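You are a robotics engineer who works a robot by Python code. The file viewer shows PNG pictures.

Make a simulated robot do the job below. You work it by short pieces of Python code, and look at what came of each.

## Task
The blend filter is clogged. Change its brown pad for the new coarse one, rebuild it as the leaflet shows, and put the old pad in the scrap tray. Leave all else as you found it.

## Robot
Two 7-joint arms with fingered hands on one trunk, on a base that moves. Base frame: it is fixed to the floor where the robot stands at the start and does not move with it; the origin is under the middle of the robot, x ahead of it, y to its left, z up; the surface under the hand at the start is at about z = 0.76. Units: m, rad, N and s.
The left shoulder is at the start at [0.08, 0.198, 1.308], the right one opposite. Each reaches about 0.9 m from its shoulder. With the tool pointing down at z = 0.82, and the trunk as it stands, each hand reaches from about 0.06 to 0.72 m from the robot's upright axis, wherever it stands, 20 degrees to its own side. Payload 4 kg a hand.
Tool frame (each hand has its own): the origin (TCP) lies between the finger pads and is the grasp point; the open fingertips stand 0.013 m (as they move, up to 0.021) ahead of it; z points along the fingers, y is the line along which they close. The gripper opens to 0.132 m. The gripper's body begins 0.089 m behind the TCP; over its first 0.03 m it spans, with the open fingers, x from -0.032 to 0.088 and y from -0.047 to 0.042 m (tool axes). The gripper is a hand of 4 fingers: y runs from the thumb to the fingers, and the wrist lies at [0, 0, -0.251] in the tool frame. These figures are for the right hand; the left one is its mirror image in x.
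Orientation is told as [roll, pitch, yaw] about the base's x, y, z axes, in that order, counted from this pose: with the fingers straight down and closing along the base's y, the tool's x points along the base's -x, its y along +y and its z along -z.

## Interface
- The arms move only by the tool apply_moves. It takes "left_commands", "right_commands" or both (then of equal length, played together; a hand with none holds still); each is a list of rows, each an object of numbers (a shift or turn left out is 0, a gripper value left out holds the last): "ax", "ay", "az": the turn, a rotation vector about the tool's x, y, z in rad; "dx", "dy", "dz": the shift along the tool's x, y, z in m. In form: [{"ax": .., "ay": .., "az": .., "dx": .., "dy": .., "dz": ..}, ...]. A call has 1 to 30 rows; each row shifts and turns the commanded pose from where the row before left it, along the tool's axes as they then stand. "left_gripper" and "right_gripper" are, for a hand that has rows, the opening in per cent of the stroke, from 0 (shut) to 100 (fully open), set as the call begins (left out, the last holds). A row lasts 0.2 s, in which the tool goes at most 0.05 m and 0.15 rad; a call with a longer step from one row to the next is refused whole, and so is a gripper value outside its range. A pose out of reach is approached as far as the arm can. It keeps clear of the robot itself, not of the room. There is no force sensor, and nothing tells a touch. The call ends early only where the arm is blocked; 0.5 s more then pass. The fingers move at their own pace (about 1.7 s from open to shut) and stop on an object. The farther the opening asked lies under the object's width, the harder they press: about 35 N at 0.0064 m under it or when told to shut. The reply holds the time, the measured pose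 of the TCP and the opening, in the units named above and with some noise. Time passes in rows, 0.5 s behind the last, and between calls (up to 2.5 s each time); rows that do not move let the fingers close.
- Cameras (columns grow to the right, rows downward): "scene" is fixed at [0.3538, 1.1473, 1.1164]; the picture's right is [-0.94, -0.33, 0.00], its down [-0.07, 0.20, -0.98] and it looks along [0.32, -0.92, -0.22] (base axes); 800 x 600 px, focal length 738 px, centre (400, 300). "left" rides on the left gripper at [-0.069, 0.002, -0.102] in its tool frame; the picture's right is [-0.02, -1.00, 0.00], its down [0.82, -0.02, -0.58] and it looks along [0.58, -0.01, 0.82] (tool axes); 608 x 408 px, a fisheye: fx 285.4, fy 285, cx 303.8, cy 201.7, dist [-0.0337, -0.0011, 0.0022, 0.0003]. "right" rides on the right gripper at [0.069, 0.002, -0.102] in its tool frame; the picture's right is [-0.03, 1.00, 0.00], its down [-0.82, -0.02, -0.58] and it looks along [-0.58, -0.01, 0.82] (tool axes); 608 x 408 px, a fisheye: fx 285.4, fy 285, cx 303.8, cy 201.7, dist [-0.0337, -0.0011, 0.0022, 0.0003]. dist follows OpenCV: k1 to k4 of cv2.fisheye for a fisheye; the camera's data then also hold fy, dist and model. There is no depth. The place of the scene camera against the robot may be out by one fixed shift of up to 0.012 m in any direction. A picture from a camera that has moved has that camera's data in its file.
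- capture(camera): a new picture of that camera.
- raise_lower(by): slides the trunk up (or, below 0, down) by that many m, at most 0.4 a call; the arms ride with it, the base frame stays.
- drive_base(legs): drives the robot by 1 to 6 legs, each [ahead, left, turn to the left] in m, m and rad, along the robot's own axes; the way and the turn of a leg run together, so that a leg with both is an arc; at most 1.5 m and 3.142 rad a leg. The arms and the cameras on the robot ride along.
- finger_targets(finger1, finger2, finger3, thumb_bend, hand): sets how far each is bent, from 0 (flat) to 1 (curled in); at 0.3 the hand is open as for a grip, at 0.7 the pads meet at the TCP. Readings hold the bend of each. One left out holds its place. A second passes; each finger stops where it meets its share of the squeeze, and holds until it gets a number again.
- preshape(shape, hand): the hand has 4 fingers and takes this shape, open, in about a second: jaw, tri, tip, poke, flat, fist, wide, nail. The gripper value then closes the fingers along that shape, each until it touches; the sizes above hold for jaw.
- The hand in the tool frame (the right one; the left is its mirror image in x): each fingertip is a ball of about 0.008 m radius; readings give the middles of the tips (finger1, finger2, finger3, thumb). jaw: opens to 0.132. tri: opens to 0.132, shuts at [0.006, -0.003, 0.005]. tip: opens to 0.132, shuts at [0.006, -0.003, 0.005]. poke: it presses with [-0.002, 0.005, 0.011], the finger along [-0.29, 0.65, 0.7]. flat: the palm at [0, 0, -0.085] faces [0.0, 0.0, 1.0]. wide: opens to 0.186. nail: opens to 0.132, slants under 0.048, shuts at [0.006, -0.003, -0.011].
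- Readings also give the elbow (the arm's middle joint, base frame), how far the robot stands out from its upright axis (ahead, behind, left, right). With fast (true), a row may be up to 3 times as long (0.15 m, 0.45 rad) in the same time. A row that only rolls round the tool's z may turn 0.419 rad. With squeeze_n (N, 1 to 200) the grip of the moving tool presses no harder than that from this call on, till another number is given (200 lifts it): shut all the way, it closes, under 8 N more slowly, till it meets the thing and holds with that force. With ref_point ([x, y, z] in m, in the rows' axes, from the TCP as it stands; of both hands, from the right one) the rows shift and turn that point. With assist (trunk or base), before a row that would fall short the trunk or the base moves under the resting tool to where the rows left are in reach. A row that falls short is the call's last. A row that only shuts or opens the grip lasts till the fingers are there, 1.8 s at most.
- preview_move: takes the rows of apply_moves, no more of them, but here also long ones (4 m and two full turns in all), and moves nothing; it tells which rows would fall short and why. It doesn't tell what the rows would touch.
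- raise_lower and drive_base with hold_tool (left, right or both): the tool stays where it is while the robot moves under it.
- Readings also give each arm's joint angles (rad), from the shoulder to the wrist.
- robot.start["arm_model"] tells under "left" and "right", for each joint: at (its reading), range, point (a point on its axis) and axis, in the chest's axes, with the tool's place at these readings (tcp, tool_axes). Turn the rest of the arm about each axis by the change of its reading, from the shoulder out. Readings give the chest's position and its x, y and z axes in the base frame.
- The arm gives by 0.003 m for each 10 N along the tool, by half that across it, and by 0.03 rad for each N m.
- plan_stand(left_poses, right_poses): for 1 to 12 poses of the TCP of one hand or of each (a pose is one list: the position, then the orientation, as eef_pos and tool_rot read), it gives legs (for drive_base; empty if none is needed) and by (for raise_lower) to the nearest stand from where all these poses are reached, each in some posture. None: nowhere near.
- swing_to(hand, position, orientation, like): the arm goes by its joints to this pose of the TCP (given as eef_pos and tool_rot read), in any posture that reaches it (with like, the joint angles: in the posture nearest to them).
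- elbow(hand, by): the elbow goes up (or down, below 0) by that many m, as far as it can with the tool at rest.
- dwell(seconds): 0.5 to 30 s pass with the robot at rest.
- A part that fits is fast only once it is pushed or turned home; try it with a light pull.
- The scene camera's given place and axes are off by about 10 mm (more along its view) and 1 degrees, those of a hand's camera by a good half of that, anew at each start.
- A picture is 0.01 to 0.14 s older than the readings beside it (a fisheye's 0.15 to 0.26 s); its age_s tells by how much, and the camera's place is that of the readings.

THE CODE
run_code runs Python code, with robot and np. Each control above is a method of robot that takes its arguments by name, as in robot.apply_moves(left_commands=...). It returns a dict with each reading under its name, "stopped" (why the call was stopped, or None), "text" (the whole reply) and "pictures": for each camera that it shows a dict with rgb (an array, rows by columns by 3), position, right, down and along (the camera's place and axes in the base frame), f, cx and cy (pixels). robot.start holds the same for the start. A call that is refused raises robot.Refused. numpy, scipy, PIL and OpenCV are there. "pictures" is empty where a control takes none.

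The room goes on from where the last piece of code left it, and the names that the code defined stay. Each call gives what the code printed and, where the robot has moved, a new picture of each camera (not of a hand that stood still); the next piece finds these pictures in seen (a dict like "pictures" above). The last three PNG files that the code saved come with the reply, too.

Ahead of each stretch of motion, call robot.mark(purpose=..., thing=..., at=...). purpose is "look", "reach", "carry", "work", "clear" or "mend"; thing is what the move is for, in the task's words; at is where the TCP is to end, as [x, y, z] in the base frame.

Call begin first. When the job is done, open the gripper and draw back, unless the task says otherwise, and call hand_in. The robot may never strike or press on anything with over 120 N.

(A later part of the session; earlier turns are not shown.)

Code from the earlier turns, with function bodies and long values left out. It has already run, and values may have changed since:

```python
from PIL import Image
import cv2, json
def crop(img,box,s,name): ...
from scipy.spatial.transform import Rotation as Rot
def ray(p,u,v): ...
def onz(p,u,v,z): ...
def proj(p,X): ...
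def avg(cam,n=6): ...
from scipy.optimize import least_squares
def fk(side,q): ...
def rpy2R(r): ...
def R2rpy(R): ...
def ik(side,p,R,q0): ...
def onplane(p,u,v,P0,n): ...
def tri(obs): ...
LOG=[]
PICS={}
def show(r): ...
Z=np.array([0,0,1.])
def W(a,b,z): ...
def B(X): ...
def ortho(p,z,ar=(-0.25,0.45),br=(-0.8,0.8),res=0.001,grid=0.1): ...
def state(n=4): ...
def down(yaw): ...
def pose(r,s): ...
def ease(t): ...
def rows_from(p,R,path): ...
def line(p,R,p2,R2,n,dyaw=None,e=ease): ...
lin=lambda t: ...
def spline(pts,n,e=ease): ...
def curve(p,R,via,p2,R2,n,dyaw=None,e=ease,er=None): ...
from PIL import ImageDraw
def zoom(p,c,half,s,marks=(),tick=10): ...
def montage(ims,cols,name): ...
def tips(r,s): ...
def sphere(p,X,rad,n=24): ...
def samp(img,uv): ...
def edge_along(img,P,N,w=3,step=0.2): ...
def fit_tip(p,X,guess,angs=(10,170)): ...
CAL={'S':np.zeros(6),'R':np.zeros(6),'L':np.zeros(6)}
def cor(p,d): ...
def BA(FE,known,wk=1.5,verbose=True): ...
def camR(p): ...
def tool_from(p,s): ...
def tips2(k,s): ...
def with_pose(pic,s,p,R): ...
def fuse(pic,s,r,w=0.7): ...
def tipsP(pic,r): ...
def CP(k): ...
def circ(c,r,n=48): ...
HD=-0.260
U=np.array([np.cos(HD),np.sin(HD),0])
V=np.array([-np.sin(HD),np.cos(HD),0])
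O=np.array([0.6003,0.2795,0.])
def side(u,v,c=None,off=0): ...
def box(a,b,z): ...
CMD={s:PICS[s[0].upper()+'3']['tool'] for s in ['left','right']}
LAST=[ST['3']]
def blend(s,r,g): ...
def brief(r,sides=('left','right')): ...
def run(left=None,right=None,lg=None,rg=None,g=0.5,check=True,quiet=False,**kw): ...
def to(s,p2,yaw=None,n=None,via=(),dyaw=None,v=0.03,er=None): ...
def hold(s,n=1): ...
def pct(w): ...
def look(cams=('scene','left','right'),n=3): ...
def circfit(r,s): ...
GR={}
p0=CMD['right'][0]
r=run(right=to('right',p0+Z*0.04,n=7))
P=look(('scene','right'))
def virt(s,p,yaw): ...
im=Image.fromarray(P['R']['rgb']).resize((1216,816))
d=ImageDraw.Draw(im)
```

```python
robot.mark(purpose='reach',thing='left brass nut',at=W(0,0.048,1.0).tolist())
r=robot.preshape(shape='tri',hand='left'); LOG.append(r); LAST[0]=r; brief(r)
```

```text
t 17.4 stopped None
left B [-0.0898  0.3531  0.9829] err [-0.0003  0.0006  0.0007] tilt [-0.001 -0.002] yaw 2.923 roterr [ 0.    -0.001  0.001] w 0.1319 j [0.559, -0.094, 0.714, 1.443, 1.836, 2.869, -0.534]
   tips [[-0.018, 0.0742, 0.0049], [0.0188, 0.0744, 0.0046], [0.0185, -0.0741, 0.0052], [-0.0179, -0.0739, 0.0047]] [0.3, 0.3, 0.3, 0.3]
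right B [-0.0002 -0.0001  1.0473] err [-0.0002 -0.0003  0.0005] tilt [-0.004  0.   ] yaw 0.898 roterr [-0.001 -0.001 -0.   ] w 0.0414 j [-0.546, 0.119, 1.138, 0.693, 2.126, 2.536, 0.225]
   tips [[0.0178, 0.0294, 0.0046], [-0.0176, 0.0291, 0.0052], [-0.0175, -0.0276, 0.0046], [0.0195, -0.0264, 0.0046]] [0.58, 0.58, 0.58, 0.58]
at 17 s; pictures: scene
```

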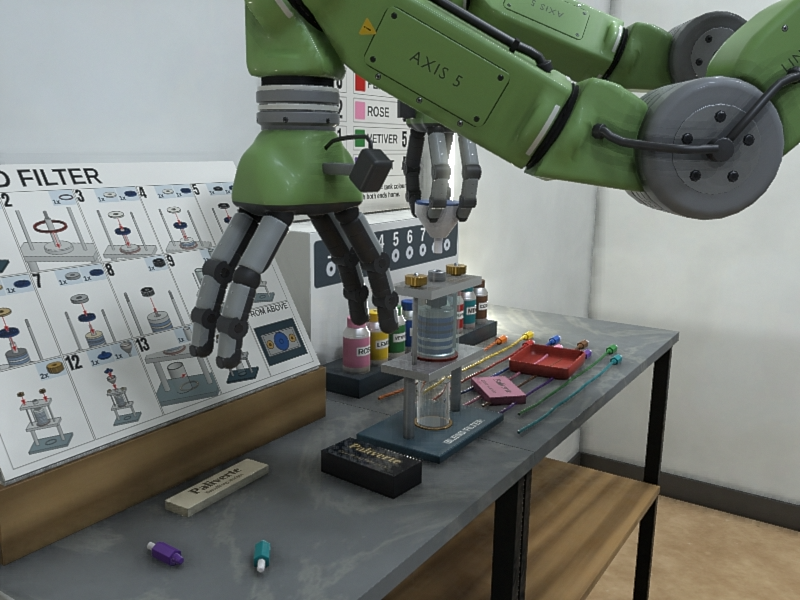

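```python
Lp=to('left',W(0,0.048,1.005),-0.45,via=[W(-0.055,0.2,1.005)],dyaw=-0.45-2.923,n=24)
Rp=to('right',W(-0.09,-0.22,0.975),0.0,via=[W(-0.04,-0.10,1.04)],n=14)
r=run(left=Lp,right=Rp,lg=pct(0.044))
P=look()
```

```text
t 23.4 stopped None
left B [0.0018 0.0466 1.0049] err [ 0.0018 -0.0014 -0.0001] tilt [0.001 0.002] yaw -0.451 roterr [ 0.002  0.001 -0.001] w 0.0432 j [-0.222, -0.23, 1.361, 0.74, 2.241, 2.384, -2.721]
   tips [[-0.017, 0.0305, 0.0048], [0.0174, 0.0302, 0.0054], [0.0182, -0.0298, 0.0052], [-0.0176, -0.0286, 0.0052]] [0.57, 0.57, 0.57, 0.57]
right B [-0.0879 -0.2202  0.9734] err [ 0.0021 -0.0002 -0.0016] tilt [0.006 0.003] yaw 0.008 roterr [0.007 0.001 0.008] w 0.0411 j [-0.105, -0.641, 1.278, 1.278, 2.182, 2.471, 0.728]
   tips [[0.0178, 0.0294, 0.0046], [-0.0176, 0.0291, 0.0052], [-0.0185, -0.0275, 0.005], [0.0195, -0.0264, 0.0046]] [0.58, 0.58, 0.58, 0.58]
look 7
at 23 s; pictures: scene, right, left
```

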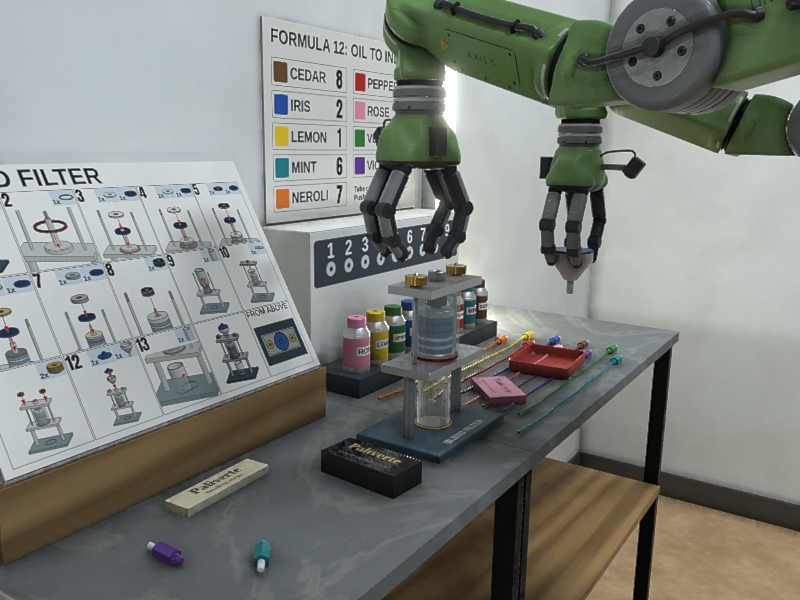

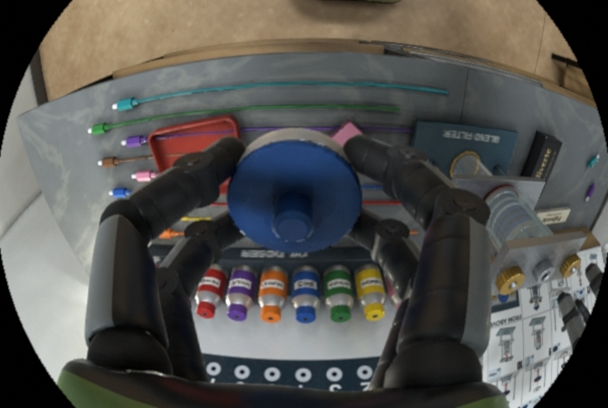

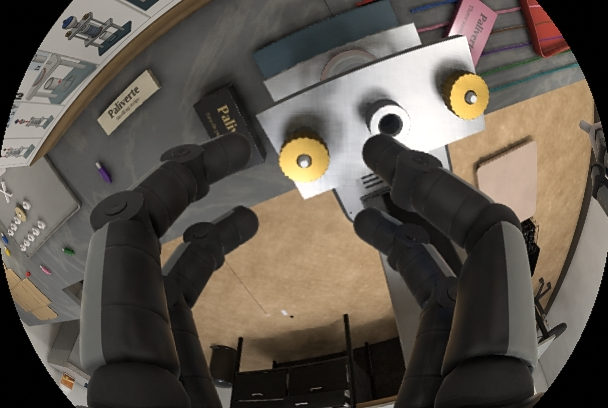

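```python
def fit_circle(p,c,r,angs=(0,360),w=3,free_r=True,n=72,it=5,ret=False):
    c=np.array(c,float); t=np.radians(np.linspace(angs[0],angs[1],n,endpoint=False))[:,None]
    D=np.cos(t)*U+np.sin(t)*V
    for i in range(it):
        Pp=proj(p,c+r*D); P2=proj(p,c+(r+0.0005)*D); T=proj(p,c+r*(np.cos(t+.01)*U+np.sin(t+.01)*V))-Pp
        N=np.stack([T[:,1],-T[:,0]],1); N/=np.linalg.norm(N,axis=1)[:,None]
        E,s=edge_along(p['rgb'],Pp,N,w=w if i<2 else max(1.6,w/2))
        f=lambda x:((proj(p,c+x[0]*U+x[1]*V+(r+(x[2] if free_r else 0))*D)-E)*N).sum(1)
        so=least_squares(f,[0,0,0],loss='soft_l1',f_scale=0.3,x_scale=0.001); c=c+so.x[0]*U+so.x[1]*V; r+=so.x[2] if free_r else 0
    return c,r,float(np.median(np.abs(so.fun)))
Lc=P['L']; marks=[]
for nm,c,rr_,angs in [('nutL',W(0,0.048,0.9692),0.013,(70,290)),('nutR',W(0,-0.048,0.9692),0.013,(90,270)),('hole',W(0,0,0.969),0.0055,(0,360))]:
    c2,r2,e=fit_circle(Lc,c,rr_,angs,w=4); print(nm,B(c2).round(4),round(r2,4),round(e,2)); marks.append(proj(Lc,circ(c2,r2)))
marks.append(proj(Lc,box(0.0295,0.061,0.957)))
zoom(Lc,(370,120),(130,90),7,marks+[sphere(Lc,t,0.008) for t in tipsP(PICS['L7'],r)]).save('a.png')
```

```text
nutL [0.     0.0494 0.9692] 0.0131 0.28
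nutR [ 0.0003 -0.0472  0.9692] 0.0133 0.27
hole [0.0004 0.0011 0.969 ] 0.0064 0.18
at 23 s; pictures: a.png
```

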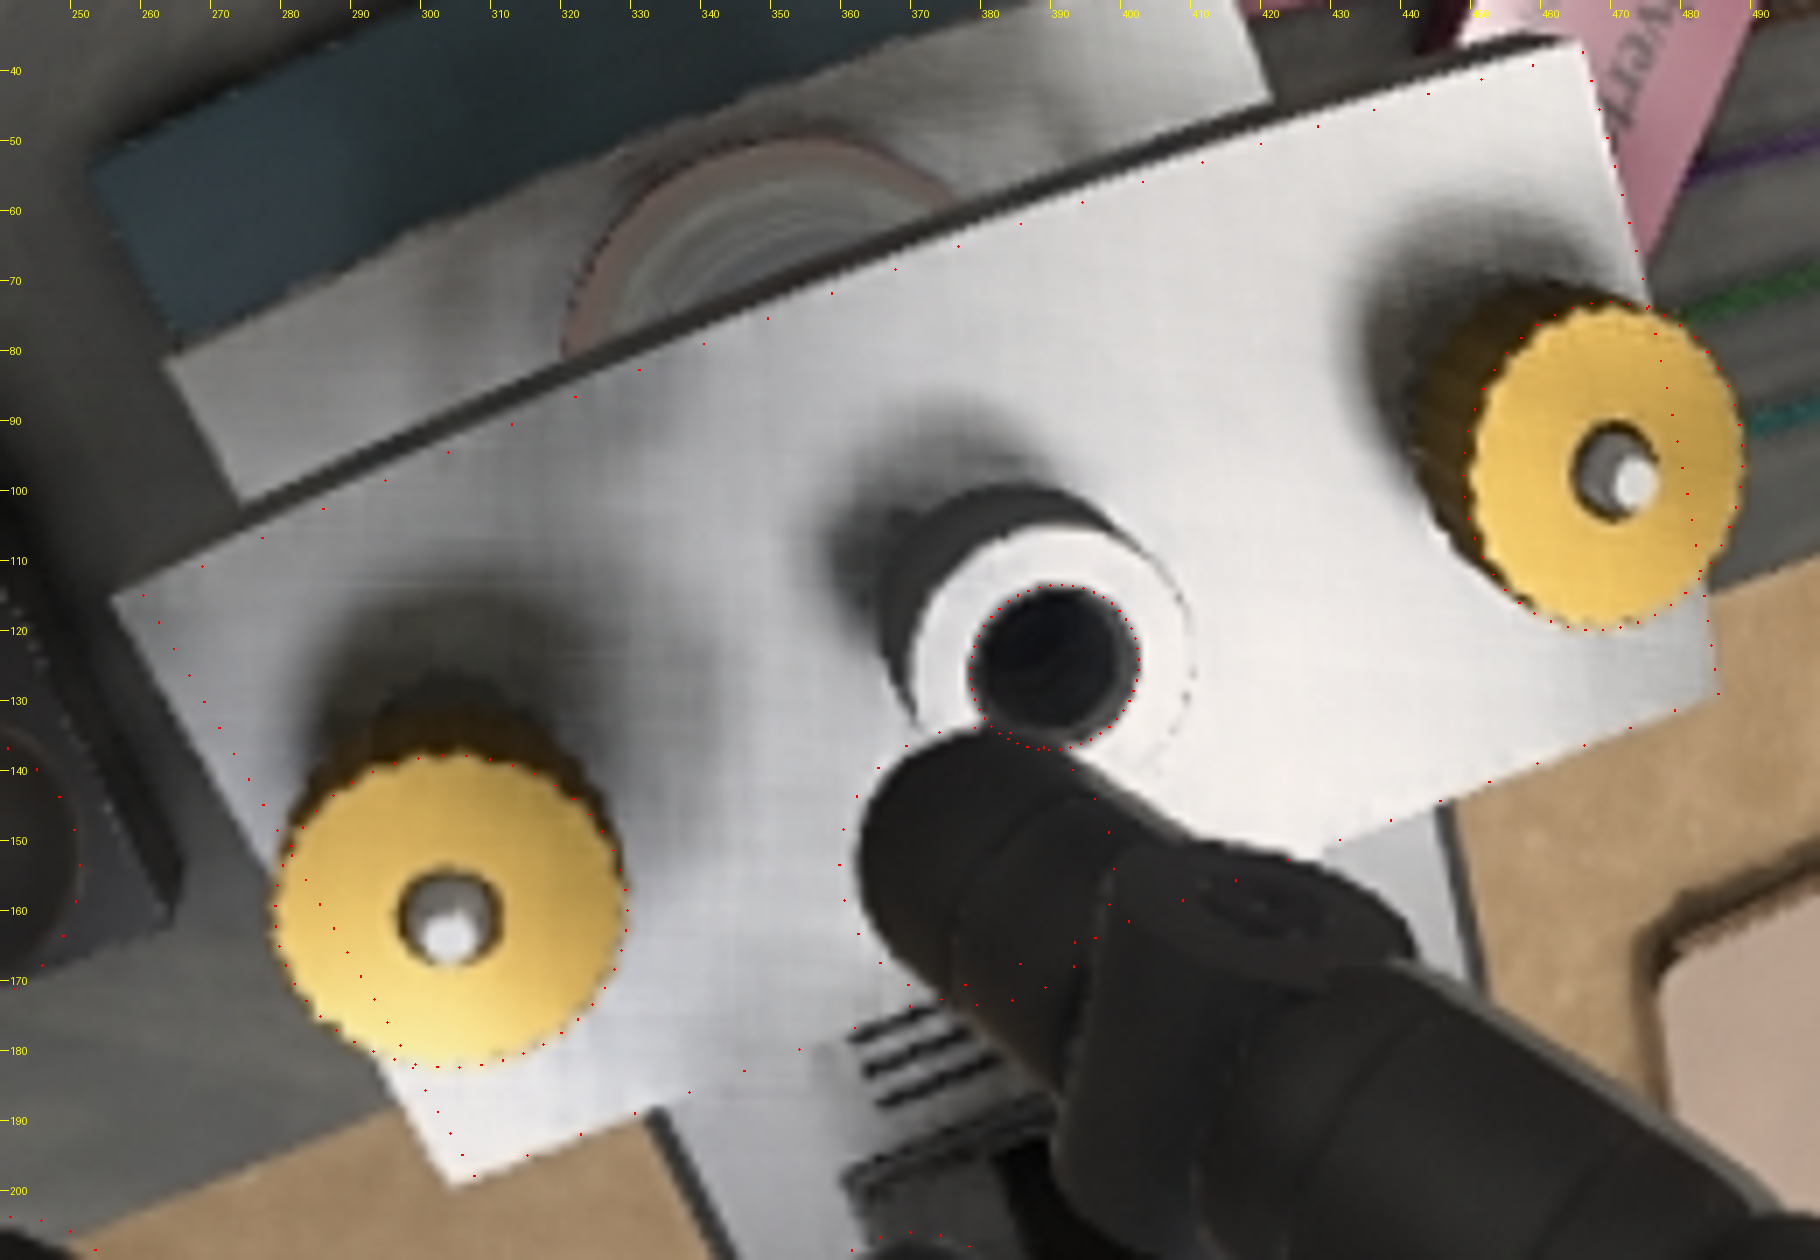

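```python
O=O+0.001*V
ROD={'L':W(0,0.048,0),'R':W(0,-0.048,0)}
robot.mark(purpose='reach',thing='left brass nut',at=(ROD['L']+Z*0.972).tolist())
r=run(left=to('left',ROD['L']+Z*0.972,-0.45,n=5),lg=pct(0.022))
r=run(left=hold('left'),lg=0,squeeze_n=25,g=0)
circfit(r,'left')
P=look(('scene','left'))
def two(P,r,c,s='left',name='a.png',hs=(50,40),hh=(100,80),ms=(),zs=10,zh=5):
    k=s[0].upper(); T=tips(r,s)
    montage([zoom(P['S'],proj(P['S'],c)[0],hs,zs,[sphere(P['S'],t,0.008) for t in T]+[proj(P['S'],m) for m in ms]),zoom(P[k],(304,190),hh,zh,[sphere(P[k],t,0.008) for t in T]+[proj(P[k],m) for m in ms],tick=20)],2,name)
two(P,r,ROD['L']+Z*0.97)
```

```text
t 24.9 stopped None
left B [-0.0007  0.0483  0.972 ] err [-0.0007  0.0003  0.    ] tilt [0.001 0.   ] yaw -0.451 roterr [ 0.001 -0.001 -0.001] w 0.021 j [-0.216, -0.234, 1.264, 0.785, 2.311, 2.283, -2.655]
   tips [[-0.0184, 0.0187, 0.0049], [0.0172, 0.0187, 0.0049], [0.0184, -0.0182, 0.0049], [-0.0173, -0.0192, 0.0054]] [0.63, 0.63, 0.63, 0.64]
t 25.8 stopped None
left B [-0.0005  0.048   0.9725] err [-0.0002 -0.0001  0.0005] tilt [0.003 0.   ] yaw -0.451 roterr [ 0.002 -0.002 -0.   ] w 0.0011 j [-0.216, -0.234, 1.264, 0.785, 2.311, 2.283, -2.656]
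   tips [[-0.018, 0.0104, 0.0065], [0.0175, 0.008, 0.0053], [0.0181, -0.0087, 0.0054], [-0.0186, -0.0112, 0.0061]] [0.69, 0.7, 0.69, 0.69]
tip circle: centre in tool [-0.0009 -0.0009  0.0058] radius of thing 0.0125 res [ 0. -0.  0. -0.] B [-0.0001  0.0468  0.9667]
look 8
at 26 s; pictures: scene, left
```

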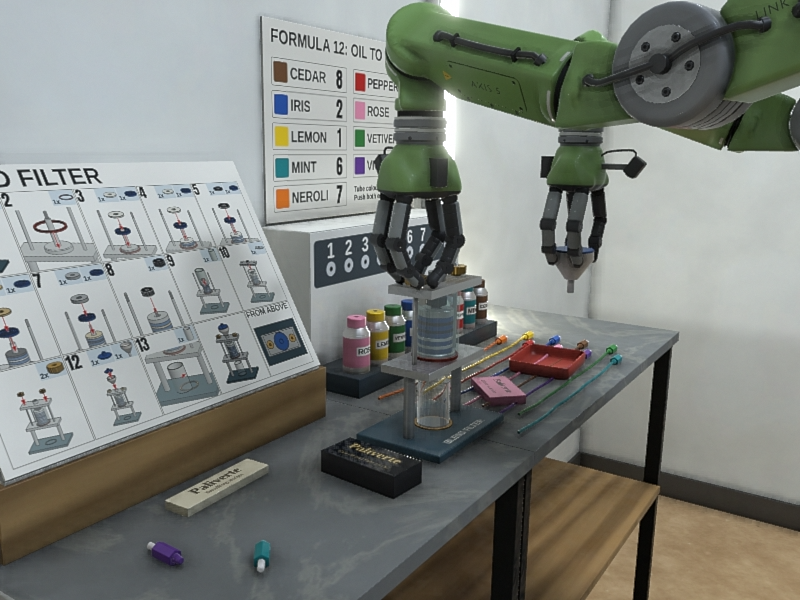

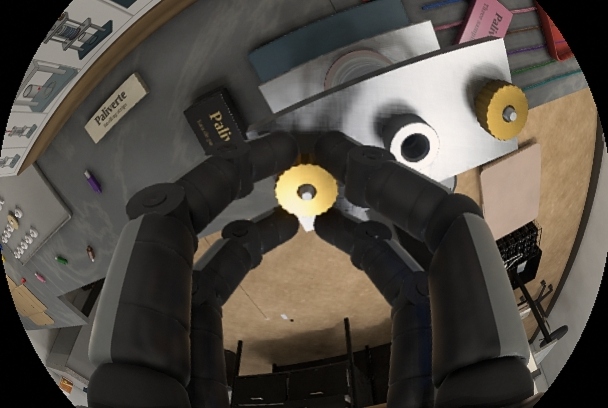

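```python
def roll(s,ang,step=0.35,dz=0.0):
    p,R=CMD[s]; n=int(np.ceil(abs(ang)/step))
    return [(p+Z*dz*i/n,R@Rot.from_rotvec([0,0,-ang*i/n]).as_matrix()) for i in range(1,n+1)]
_rf=rows_from
def rows_from(p,R,path):
    return [{k:(0.0 if abs(v)<1e-9 else v) for k,v in x.items()} for x in _rf(p,R,path)]
def topview(p,c,half=0.022,n=440):
    a=np.linspace(half,-half,n); A,Bb=np.meshgrid(a,a,indexing='ij')
    X=np.array(c)+A[...,None]*U+Bb[...,None]*V
    uv=proj(p,X.reshape(-1,3)).reshape(n,n,2).astype(np.float32)-0.5
    return Image.fromarray(cv2.remap(p['rgb'],uv[...,0],uv[...,1],cv2.INTER_CUBIC))
P0=P
robot.mark(purpose='work',thing='left brass nut (unscrew)',at=(ROD['L']+Z*0.972).tolist())
r=run(left=roll('left',0.65,step=0.22),g=0)
circfit(r,'left')
P=look(('scene','left'))
montage([zoom(P0['L'],(304,185),50,8),zoom(P['L'],(304,185),50,8),zoom(P0['S'],(425,285),(50,30),8),zoom(P['S'],(425,285),(50,30),8)],2,'a.png')
```

```text
t 26.9 stopped None
left B [-0.001   0.0483  0.9713] err [-0.0007  0.0002 -0.0007] tilt [-0.004  0.   ] yaw 0.202 roterr [-0.004  0.001  0.002] w 0.0 j [-0.215, -0.202, 1.164, 0.89, 2.271, 2.346, -2.049]
   tips [[-0.0181, 0.0052, 0.0031], [0.0179, 0.0049, 0.0044], [0.0181, -0.0046, 0.004], [-0.0193, -0.0057, 0.0038]] [0.72, 0.72, 0.72, 0.72]
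tip circle: centre in tool [-0.0004 -0.0014  0.0038] radius of thing 0.0111 res [-0.0003  0.0003 -0.0003  0.0002] B [-0.0003  0.047   0.9675]
look 9
at 27 s; pictures: scene, left, a.png
```

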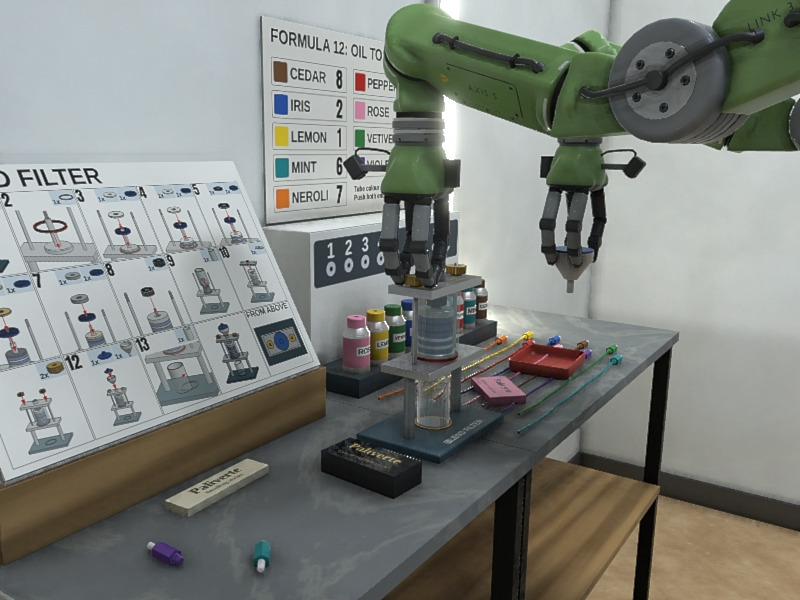

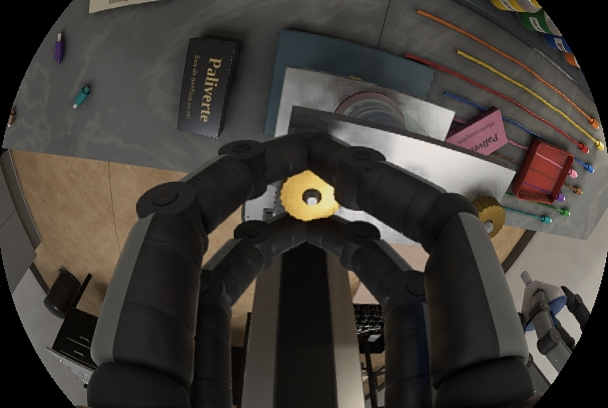

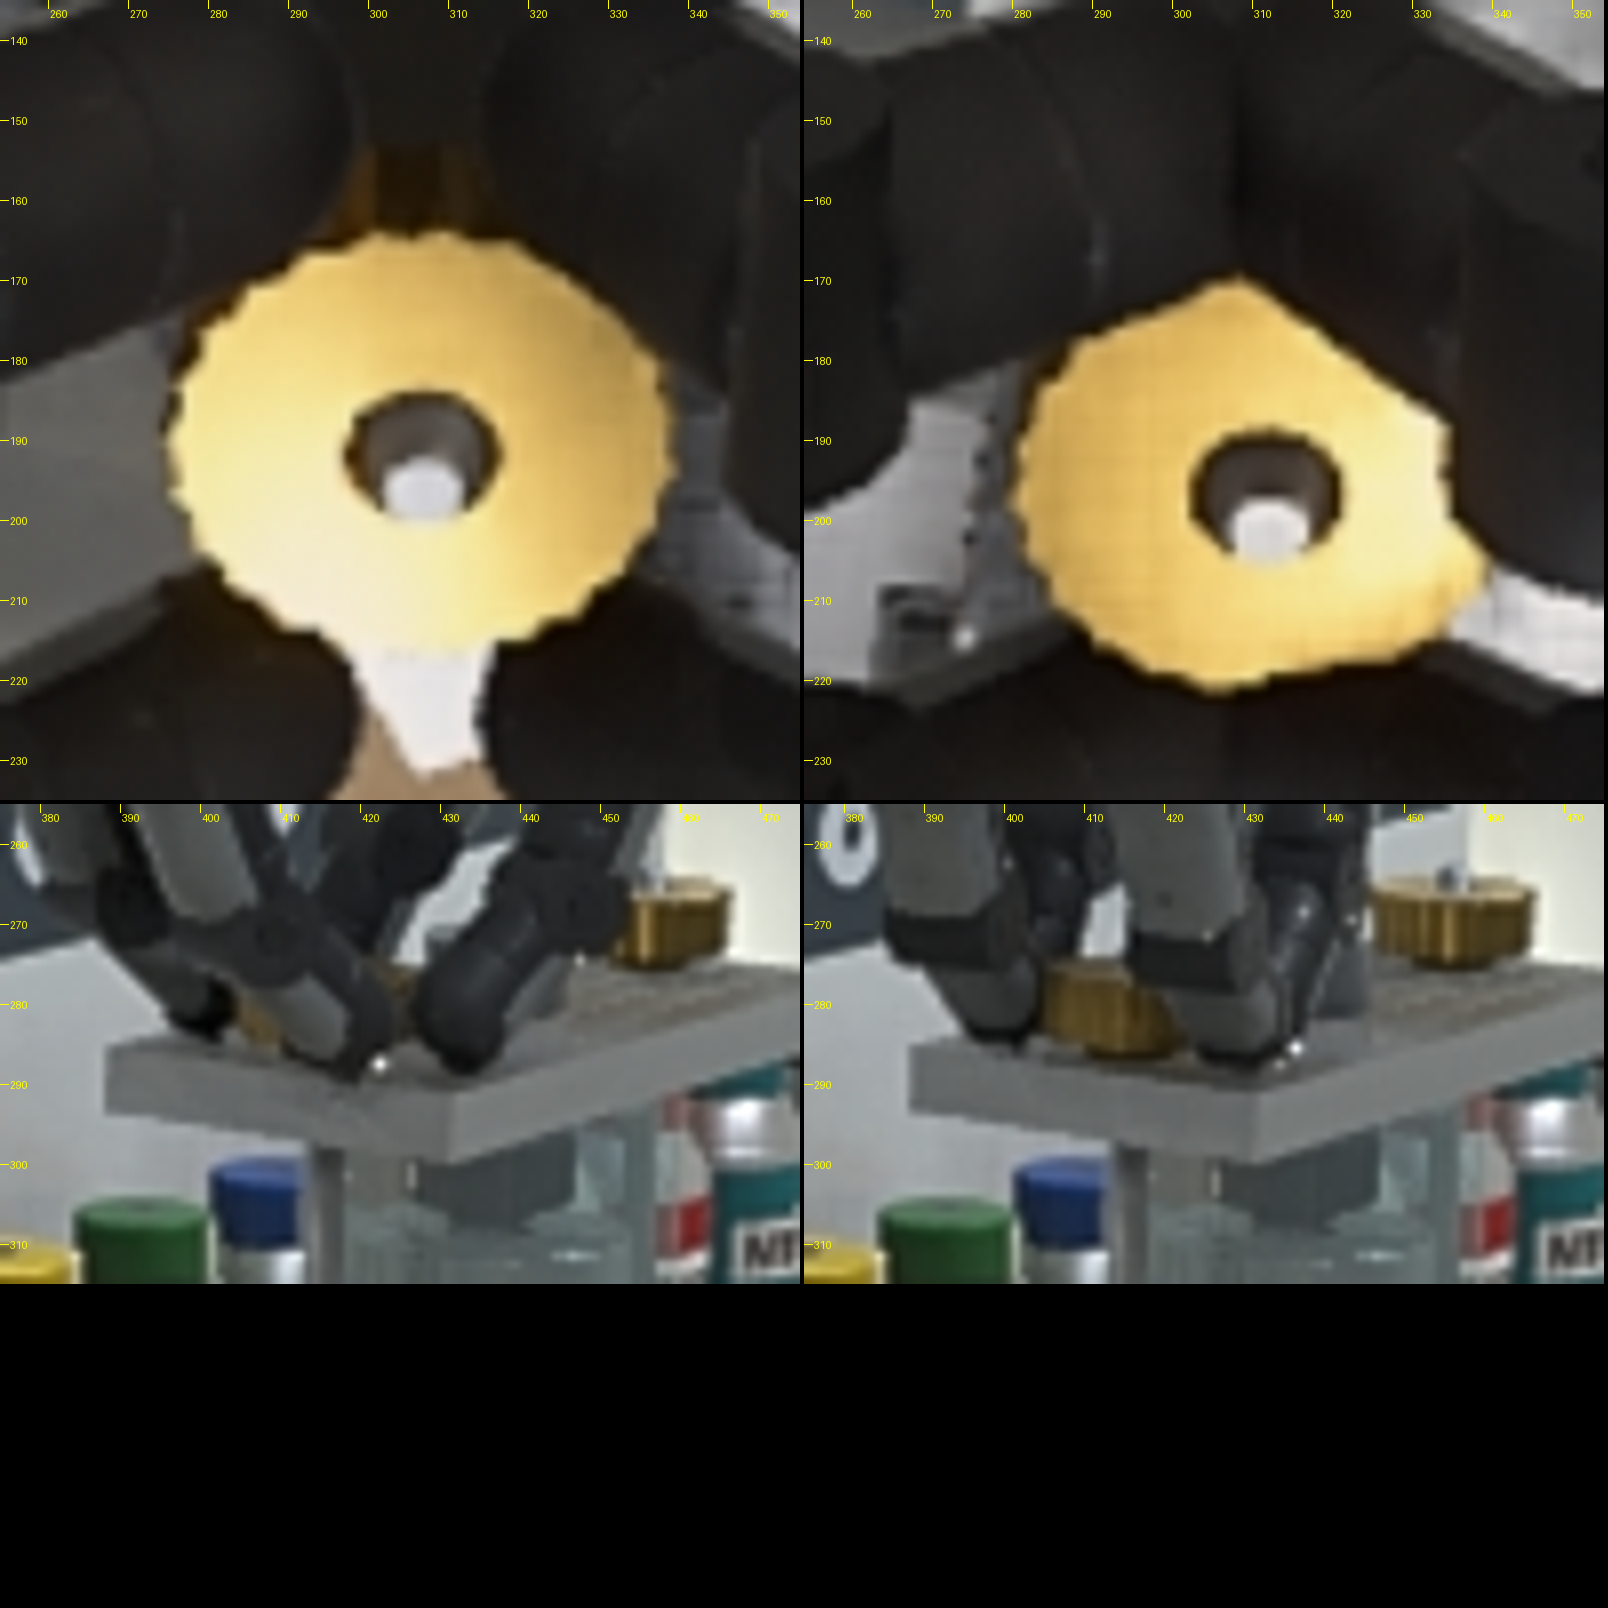

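```python
for PP in [P0,P]:
    c2,r2,e=fit_circle(PP['L'],ROD['L']+Z*0.9692,0.004,w=5); p,R=PP['L']['tool']; print(B(c2).round(4),r2,e,'in tool',(R.T@(c2-p)).round(4))
p,R=CMD['left']
path=[(p+0.0004*U-0.0008*V+Z*0.0005,R@Rot.from_rotvec([0,0,-0.14]).as_matrix())]
sv=CMD['left']; CMD['left']=path[0]; path+=roll('left',4.7,step=0.36); CMD['left']=sv
P0=P
r=run(left=path,g=0)
circfit(r,'left')
P=look(('scene','left'))
montage([zoom(P0['L'],(304,185),50,8),zoom(P['L'],(304,185),50,8),zoom(P0['S'],(425,285),(50,30),8),zoom(P['S'],(425,285),(50,30),8)],2,'a.png')
```

```text
[-0.0011  0.0486  0.9692] 0.004113239019690822 0.14534176710071822 in tool [0.0003 0.0004 0.004 ]
[-0.0019  0.0469  0.9692] 0.0040892072942359334 0.16004341106202866 in tool [ 0.0017 -0.0017  0.0023]
t 30.6 stopped None
left B [0.0026 0.0487 0.972 ] err [ 0.0025  0.0014 -0.0005] tilt [ 0.005 -0.004] yaw -1.237 roterr [-0.004 -0.005  0.007] w 0.0 j [-0.218, 0.182, 0.323, 1.567, 1.827, 2.878, 2.361]
   tips [[-0.0179, 0.0051, 0.004], [0.0179, 0.0049, 0.0044], [0.0173, -0.0038, 0.0043], [-0.0198, -0.0034, 0.0045]] [0.71, 0.71, 0.72, 0.72]
tip circle: centre in tool [-0.0006 -0.0007  0.0043] radius of thing 0.0108 res [-0.0006  0.0006 -0.0006  0.0006] B [0.0022 0.0479 0.9677]
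look 10
at 31 s; pictures: scene, left, a.png
```

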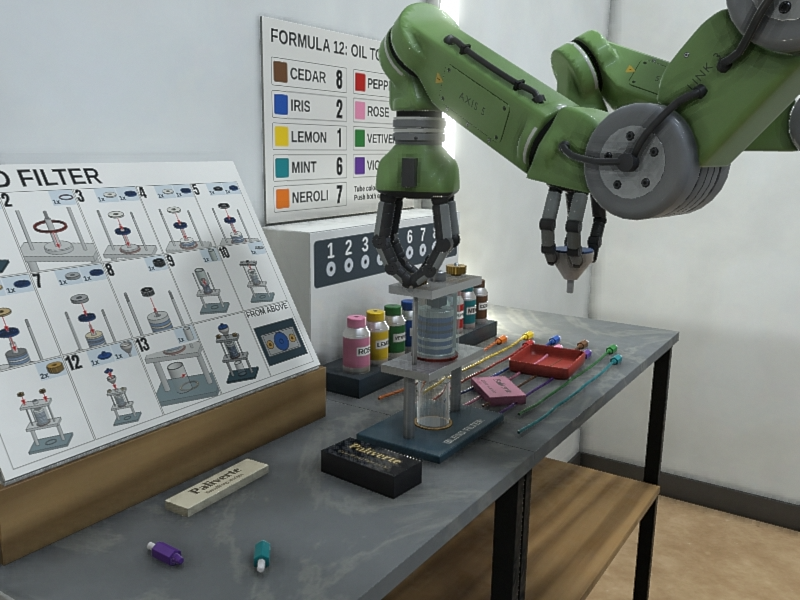

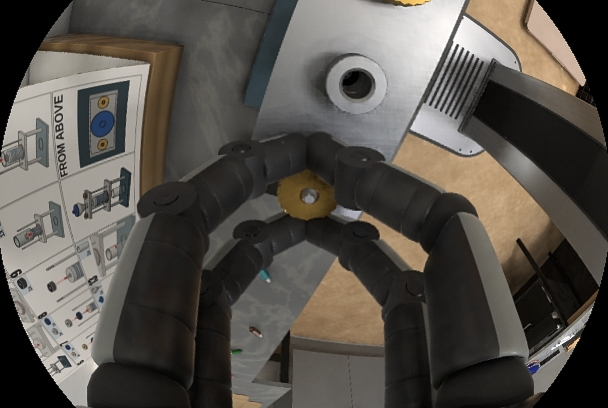

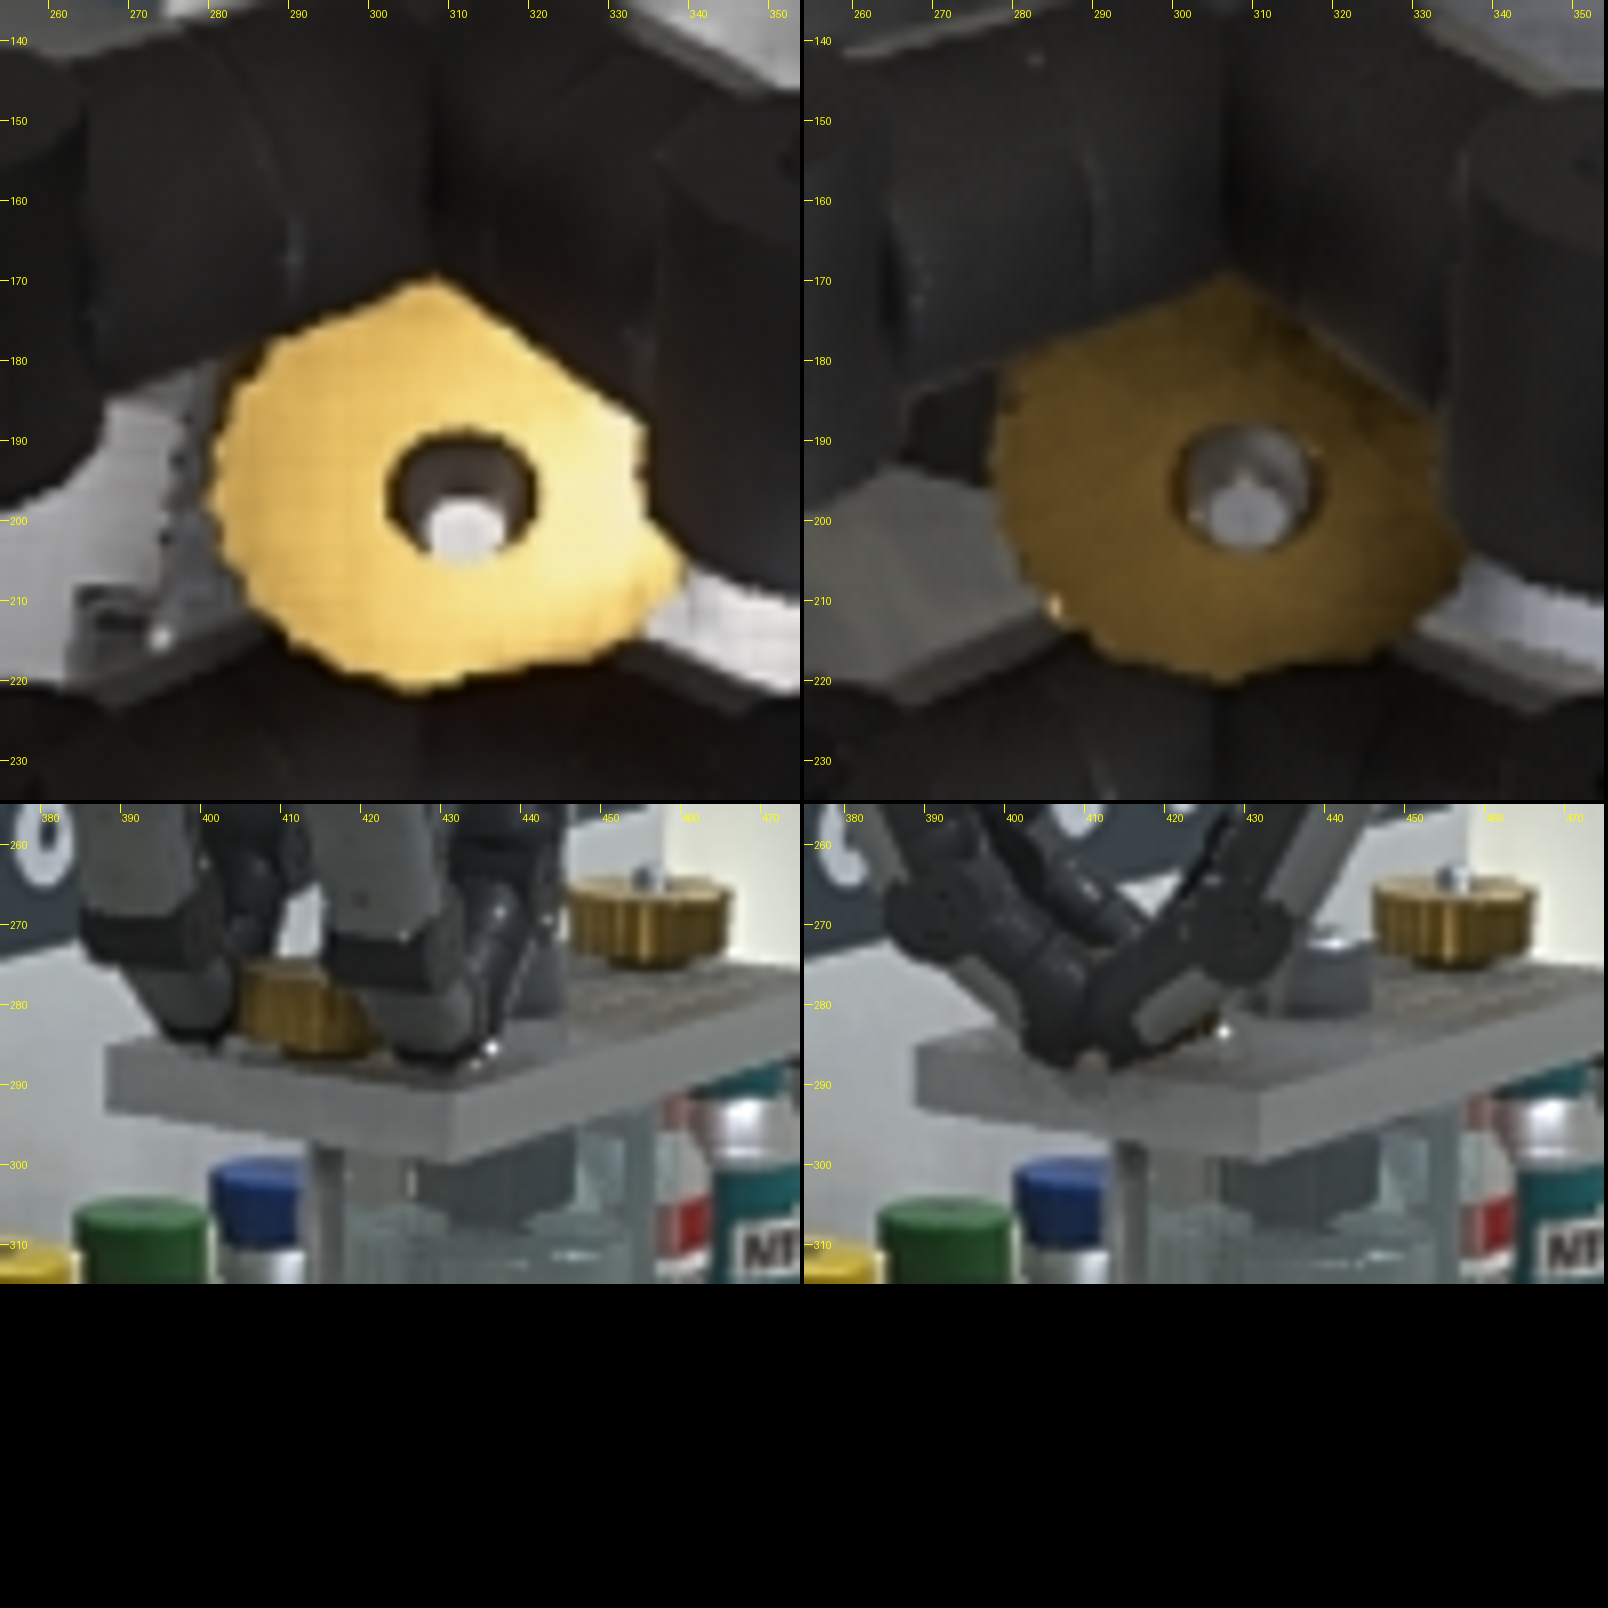

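```python
P0=P
p,R=CMD['left']
r=run(left=[(p+Z*0.002,R),(p+Z*0.004,R)],g=0)
P=look(('scene','left'))
montage([zoom(P0['L'],(304,185),50,8),zoom(P['L'],(304,185),50,8),zoom(P0['S'],(425,285),(50,30),8),zoom(P['S'],(425,285),(50,30),8)],2,'a.png')
```

```text
t 31.5 stopped None
left B [0.0019 0.049  0.9754] err [ 0.0019  0.0016 -0.0011] tilt [0.001 0.   ] yaw -1.241 roterr [-0.    -0.001  0.003] w 0.0 j [-0.218, 0.159, 0.379, 1.532, 1.829, 2.876, 2.356]
   tips [[-0.0179, 0.0051, 0.004], [0.0179, 0.0049, 0.0044], [0.0173, -0.0038, 0.0043], [-0.0198, -0.0034, 0.0045]] [0.71, 0.71, 0.72, 0.72]
look 11
at 32 s; pictures: scene, a.png
```

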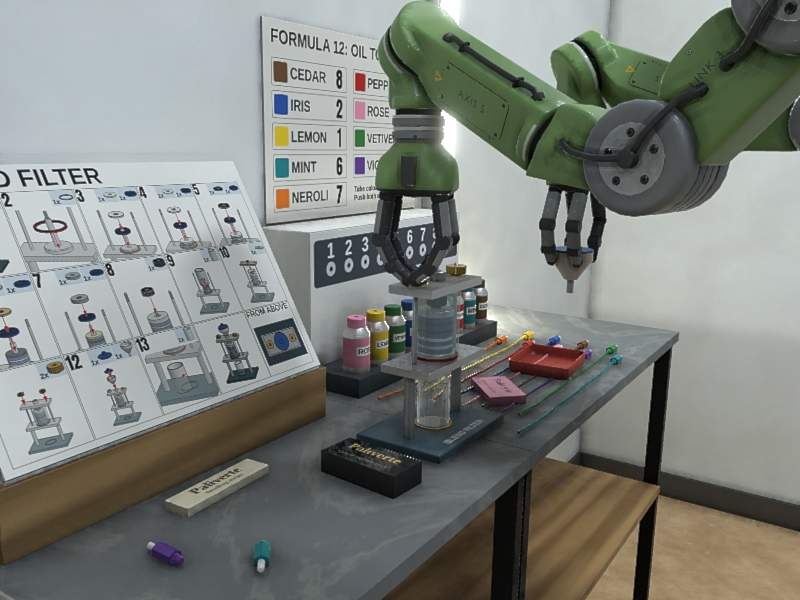

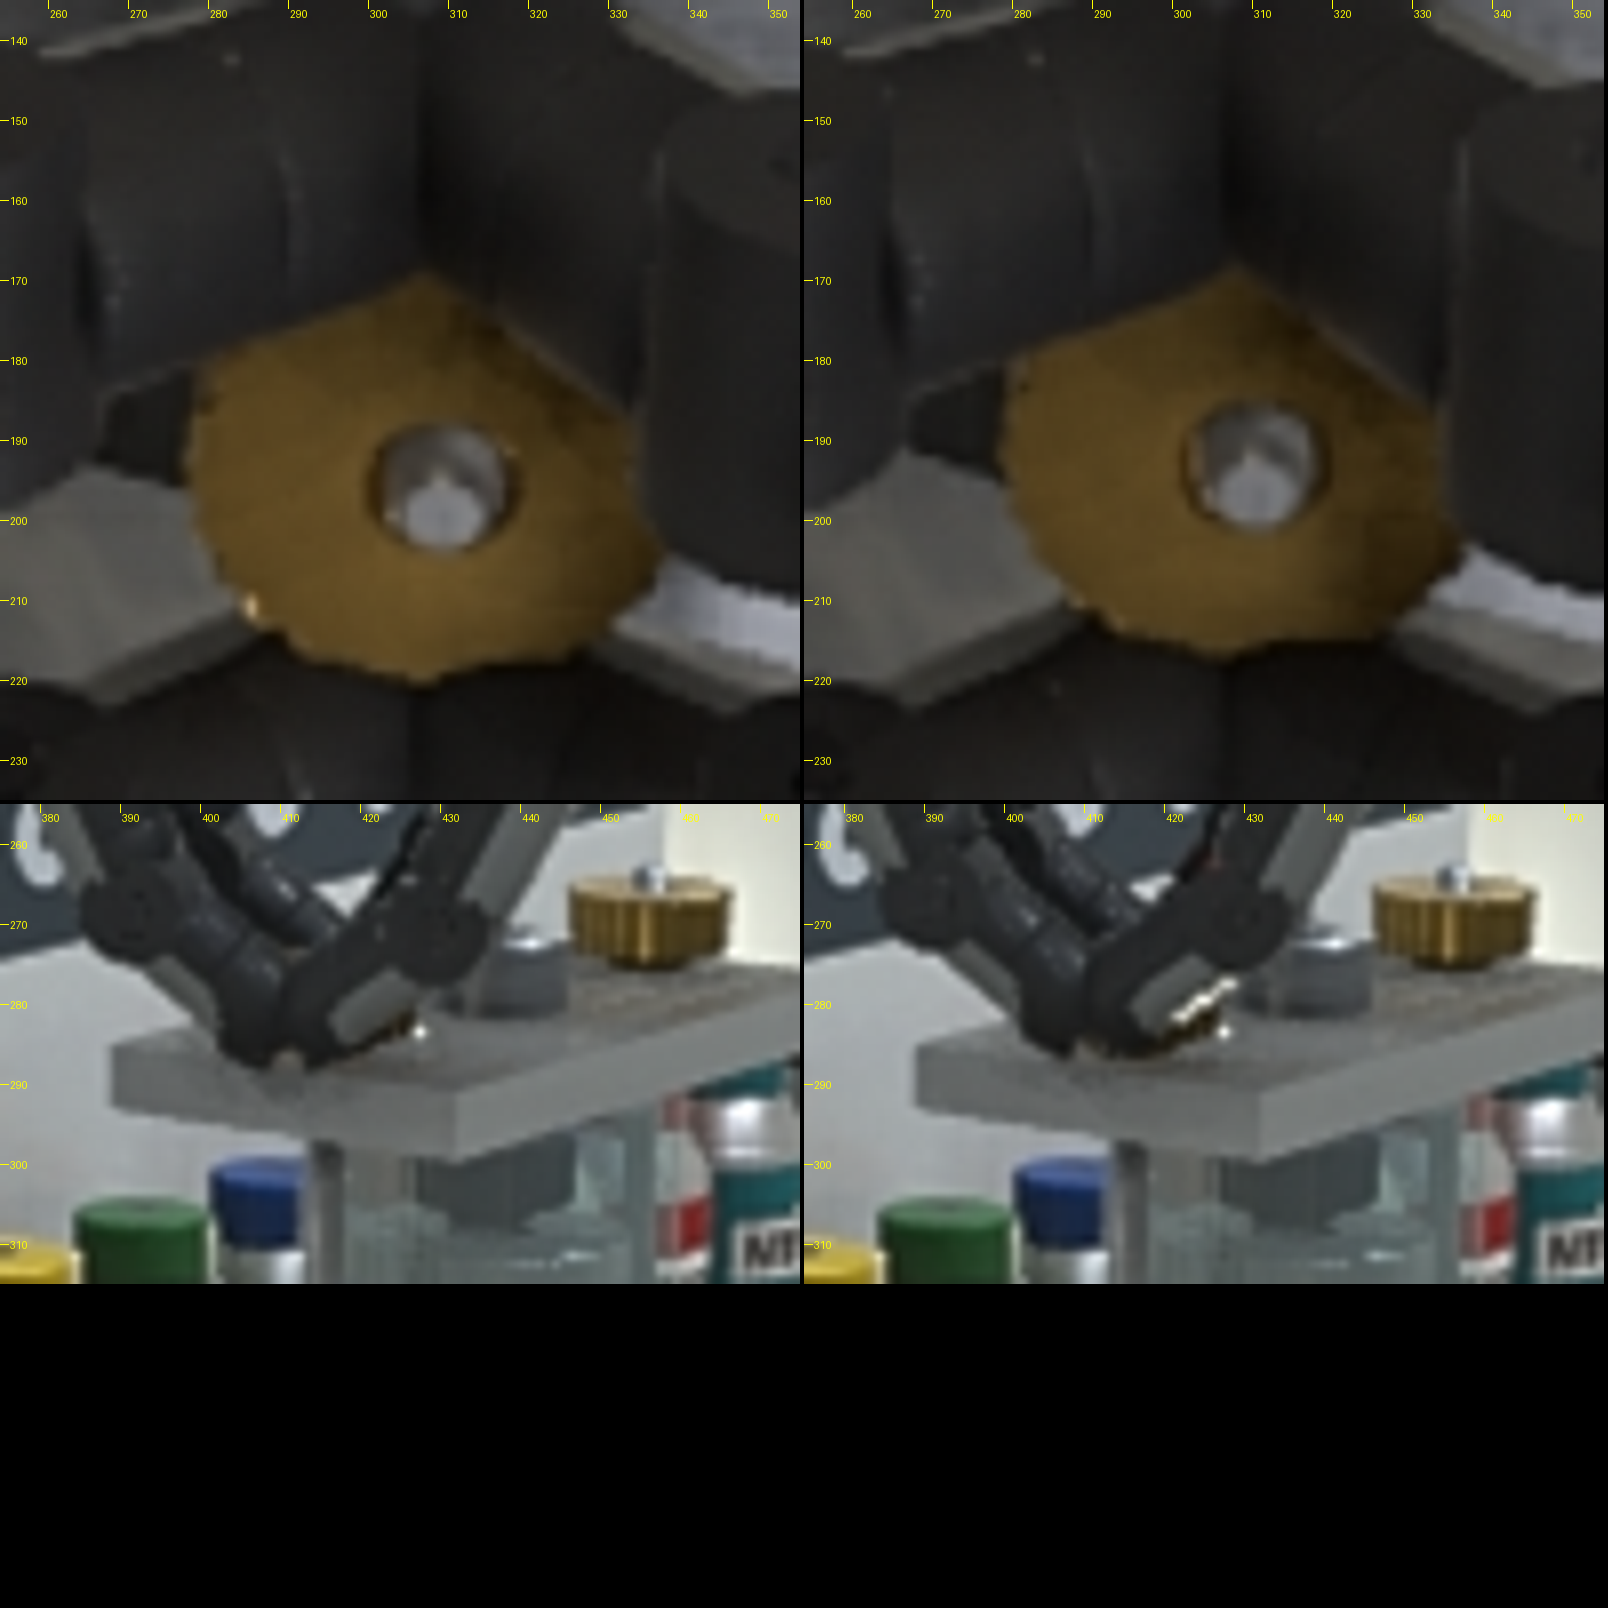

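```python
def polar(p,c,r0=0.0105,r1=0.0155,nr=50,nt=1440):
    t=np.linspace(0,2*np.pi,nt,endpoint=False); rr=np.linspace(r1,r0,nr)
    X=np.array(c)+rr[:,None,None]*(np.cos(t)[None,:,None]*U+np.sin(t)[None,:,None]*V)
    uv=proj(p,X.reshape(-1,3)).reshape(nr,nt,2).astype(np.float32)-0.5
    return cv2.remap(p['rgb'],uv[...,0],uv[...,1],cv2.INTER_CUBIC)
rows_=[]
for k in ['L7','L8','L9','L10','L11']:
    p=CP(k); c2,r2,e=fit_circle(p,ROD['L']+Z*0.9692,0.004,w=6); print(k,B(c2).round(4),round(r2,4),round(e,2))
    im=polar(p,c2,nr=100).astype(float); im=np.clip(im*(220/np.percentile(im,97)),0,255).astype(np.uint8); im[:,::60]=im[:,::60]//2+[127,0,0]; rows_.append(im); rows_.append(np.zeros((6,1440,3),np.uint8))
Image.fromarray(np.vstack(rows_)).save('a.png')
```

```text
L7 [0.0003 0.0483 0.9692] 0.0039 0.26
L8 [-0.0011  0.0486  0.9692] 0.0041 0.15
L9 [-0.0019  0.0469  0.9692] 0.0041 0.17
L10 [0.001  0.05   0.9692] 0.0037 0.28
L11 [-0.0001  0.0508  0.9692] 0.0037 0.46
at 32 s; pictures: a.png
```

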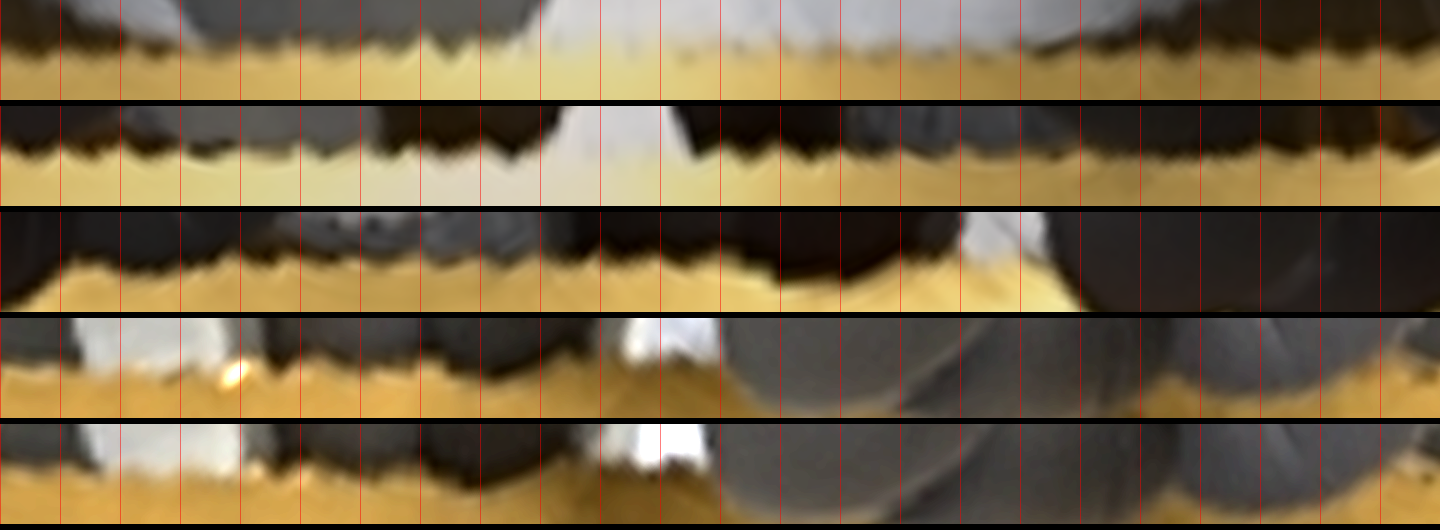

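```python
def fing(hand='left',quiet=False,**kw):
    r=robot.finger_targets(hand=hand,**kw); LOG.append(r); LAST[0]=r
    if not quiet: brief(r,[hand])
    return r
robot.mark(purpose='mend',thing='left brass nut (new grip)',at=(ROD['L']+Z*0.972).tolist())
r=fing(finger1=0.59,thumb_bend=0.59,finger2=0.12,finger3=0.12)
P=look(('scene','left'))
p=P['L']; c2,r2,e=fit_circle(p,ROD['L']+Z*0.9692,0.004,w=6); print(B(c2).round(4),round(r2,4),round(e,2))
im=polar(p,c2,nr=100).astype(float); im=np.clip(im*(220/np.percentile(im,97)),0,255).astype(np.uint8); im[:,::60]=im[:,::60]//2+[127,0,0]
Image.fromarray(np.vstack([rows_[0],im])).save('b.png')
montage([zoom(P['L'],(304,185),50,8),zoom(P['S'],(425,265),(60,50),8)],2,'a.png')
try: print(robot.preview_move(left_commands=[dict(az=0.4)]*3,ref_point=[-0.018,0,0])['text'])
except Exception as e: print('ERR',e)
```

```text
t 32.8 stopped None
left B [0.0005 0.0473 0.9776] err [ 0.0005 -0.0001  0.0011] tilt [0.003 0.   ] yaw -1.243 roterr [-0.    -0.003  0.001] w 0.0375 j [-0.218, 0.152, 0.398, 1.52, 1.824, 2.883, 2.349]
   tips [[-0.0184, 0.0265, 0.0063], [0.0181, 0.0541, 0.0102], [0.0178, -0.0536, 0.0101], [-0.0179, -0.0262, 0.0052]] [0.59, 0.41, 0.42, 0.59]
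look 12
[-0.0009  0.0504  0.9692] 0.0035 0.51
every row is in reach
left fingertips at the last pose, as now bent (base frame): [[0.625, 0.285, 0.972], [0.67, 0.275, 0.967], [0.624, 0.373, 0.967], [0.603, 0.332, 0.972]]
at 33 s; pictures: scene, left, b.png, a.png
```

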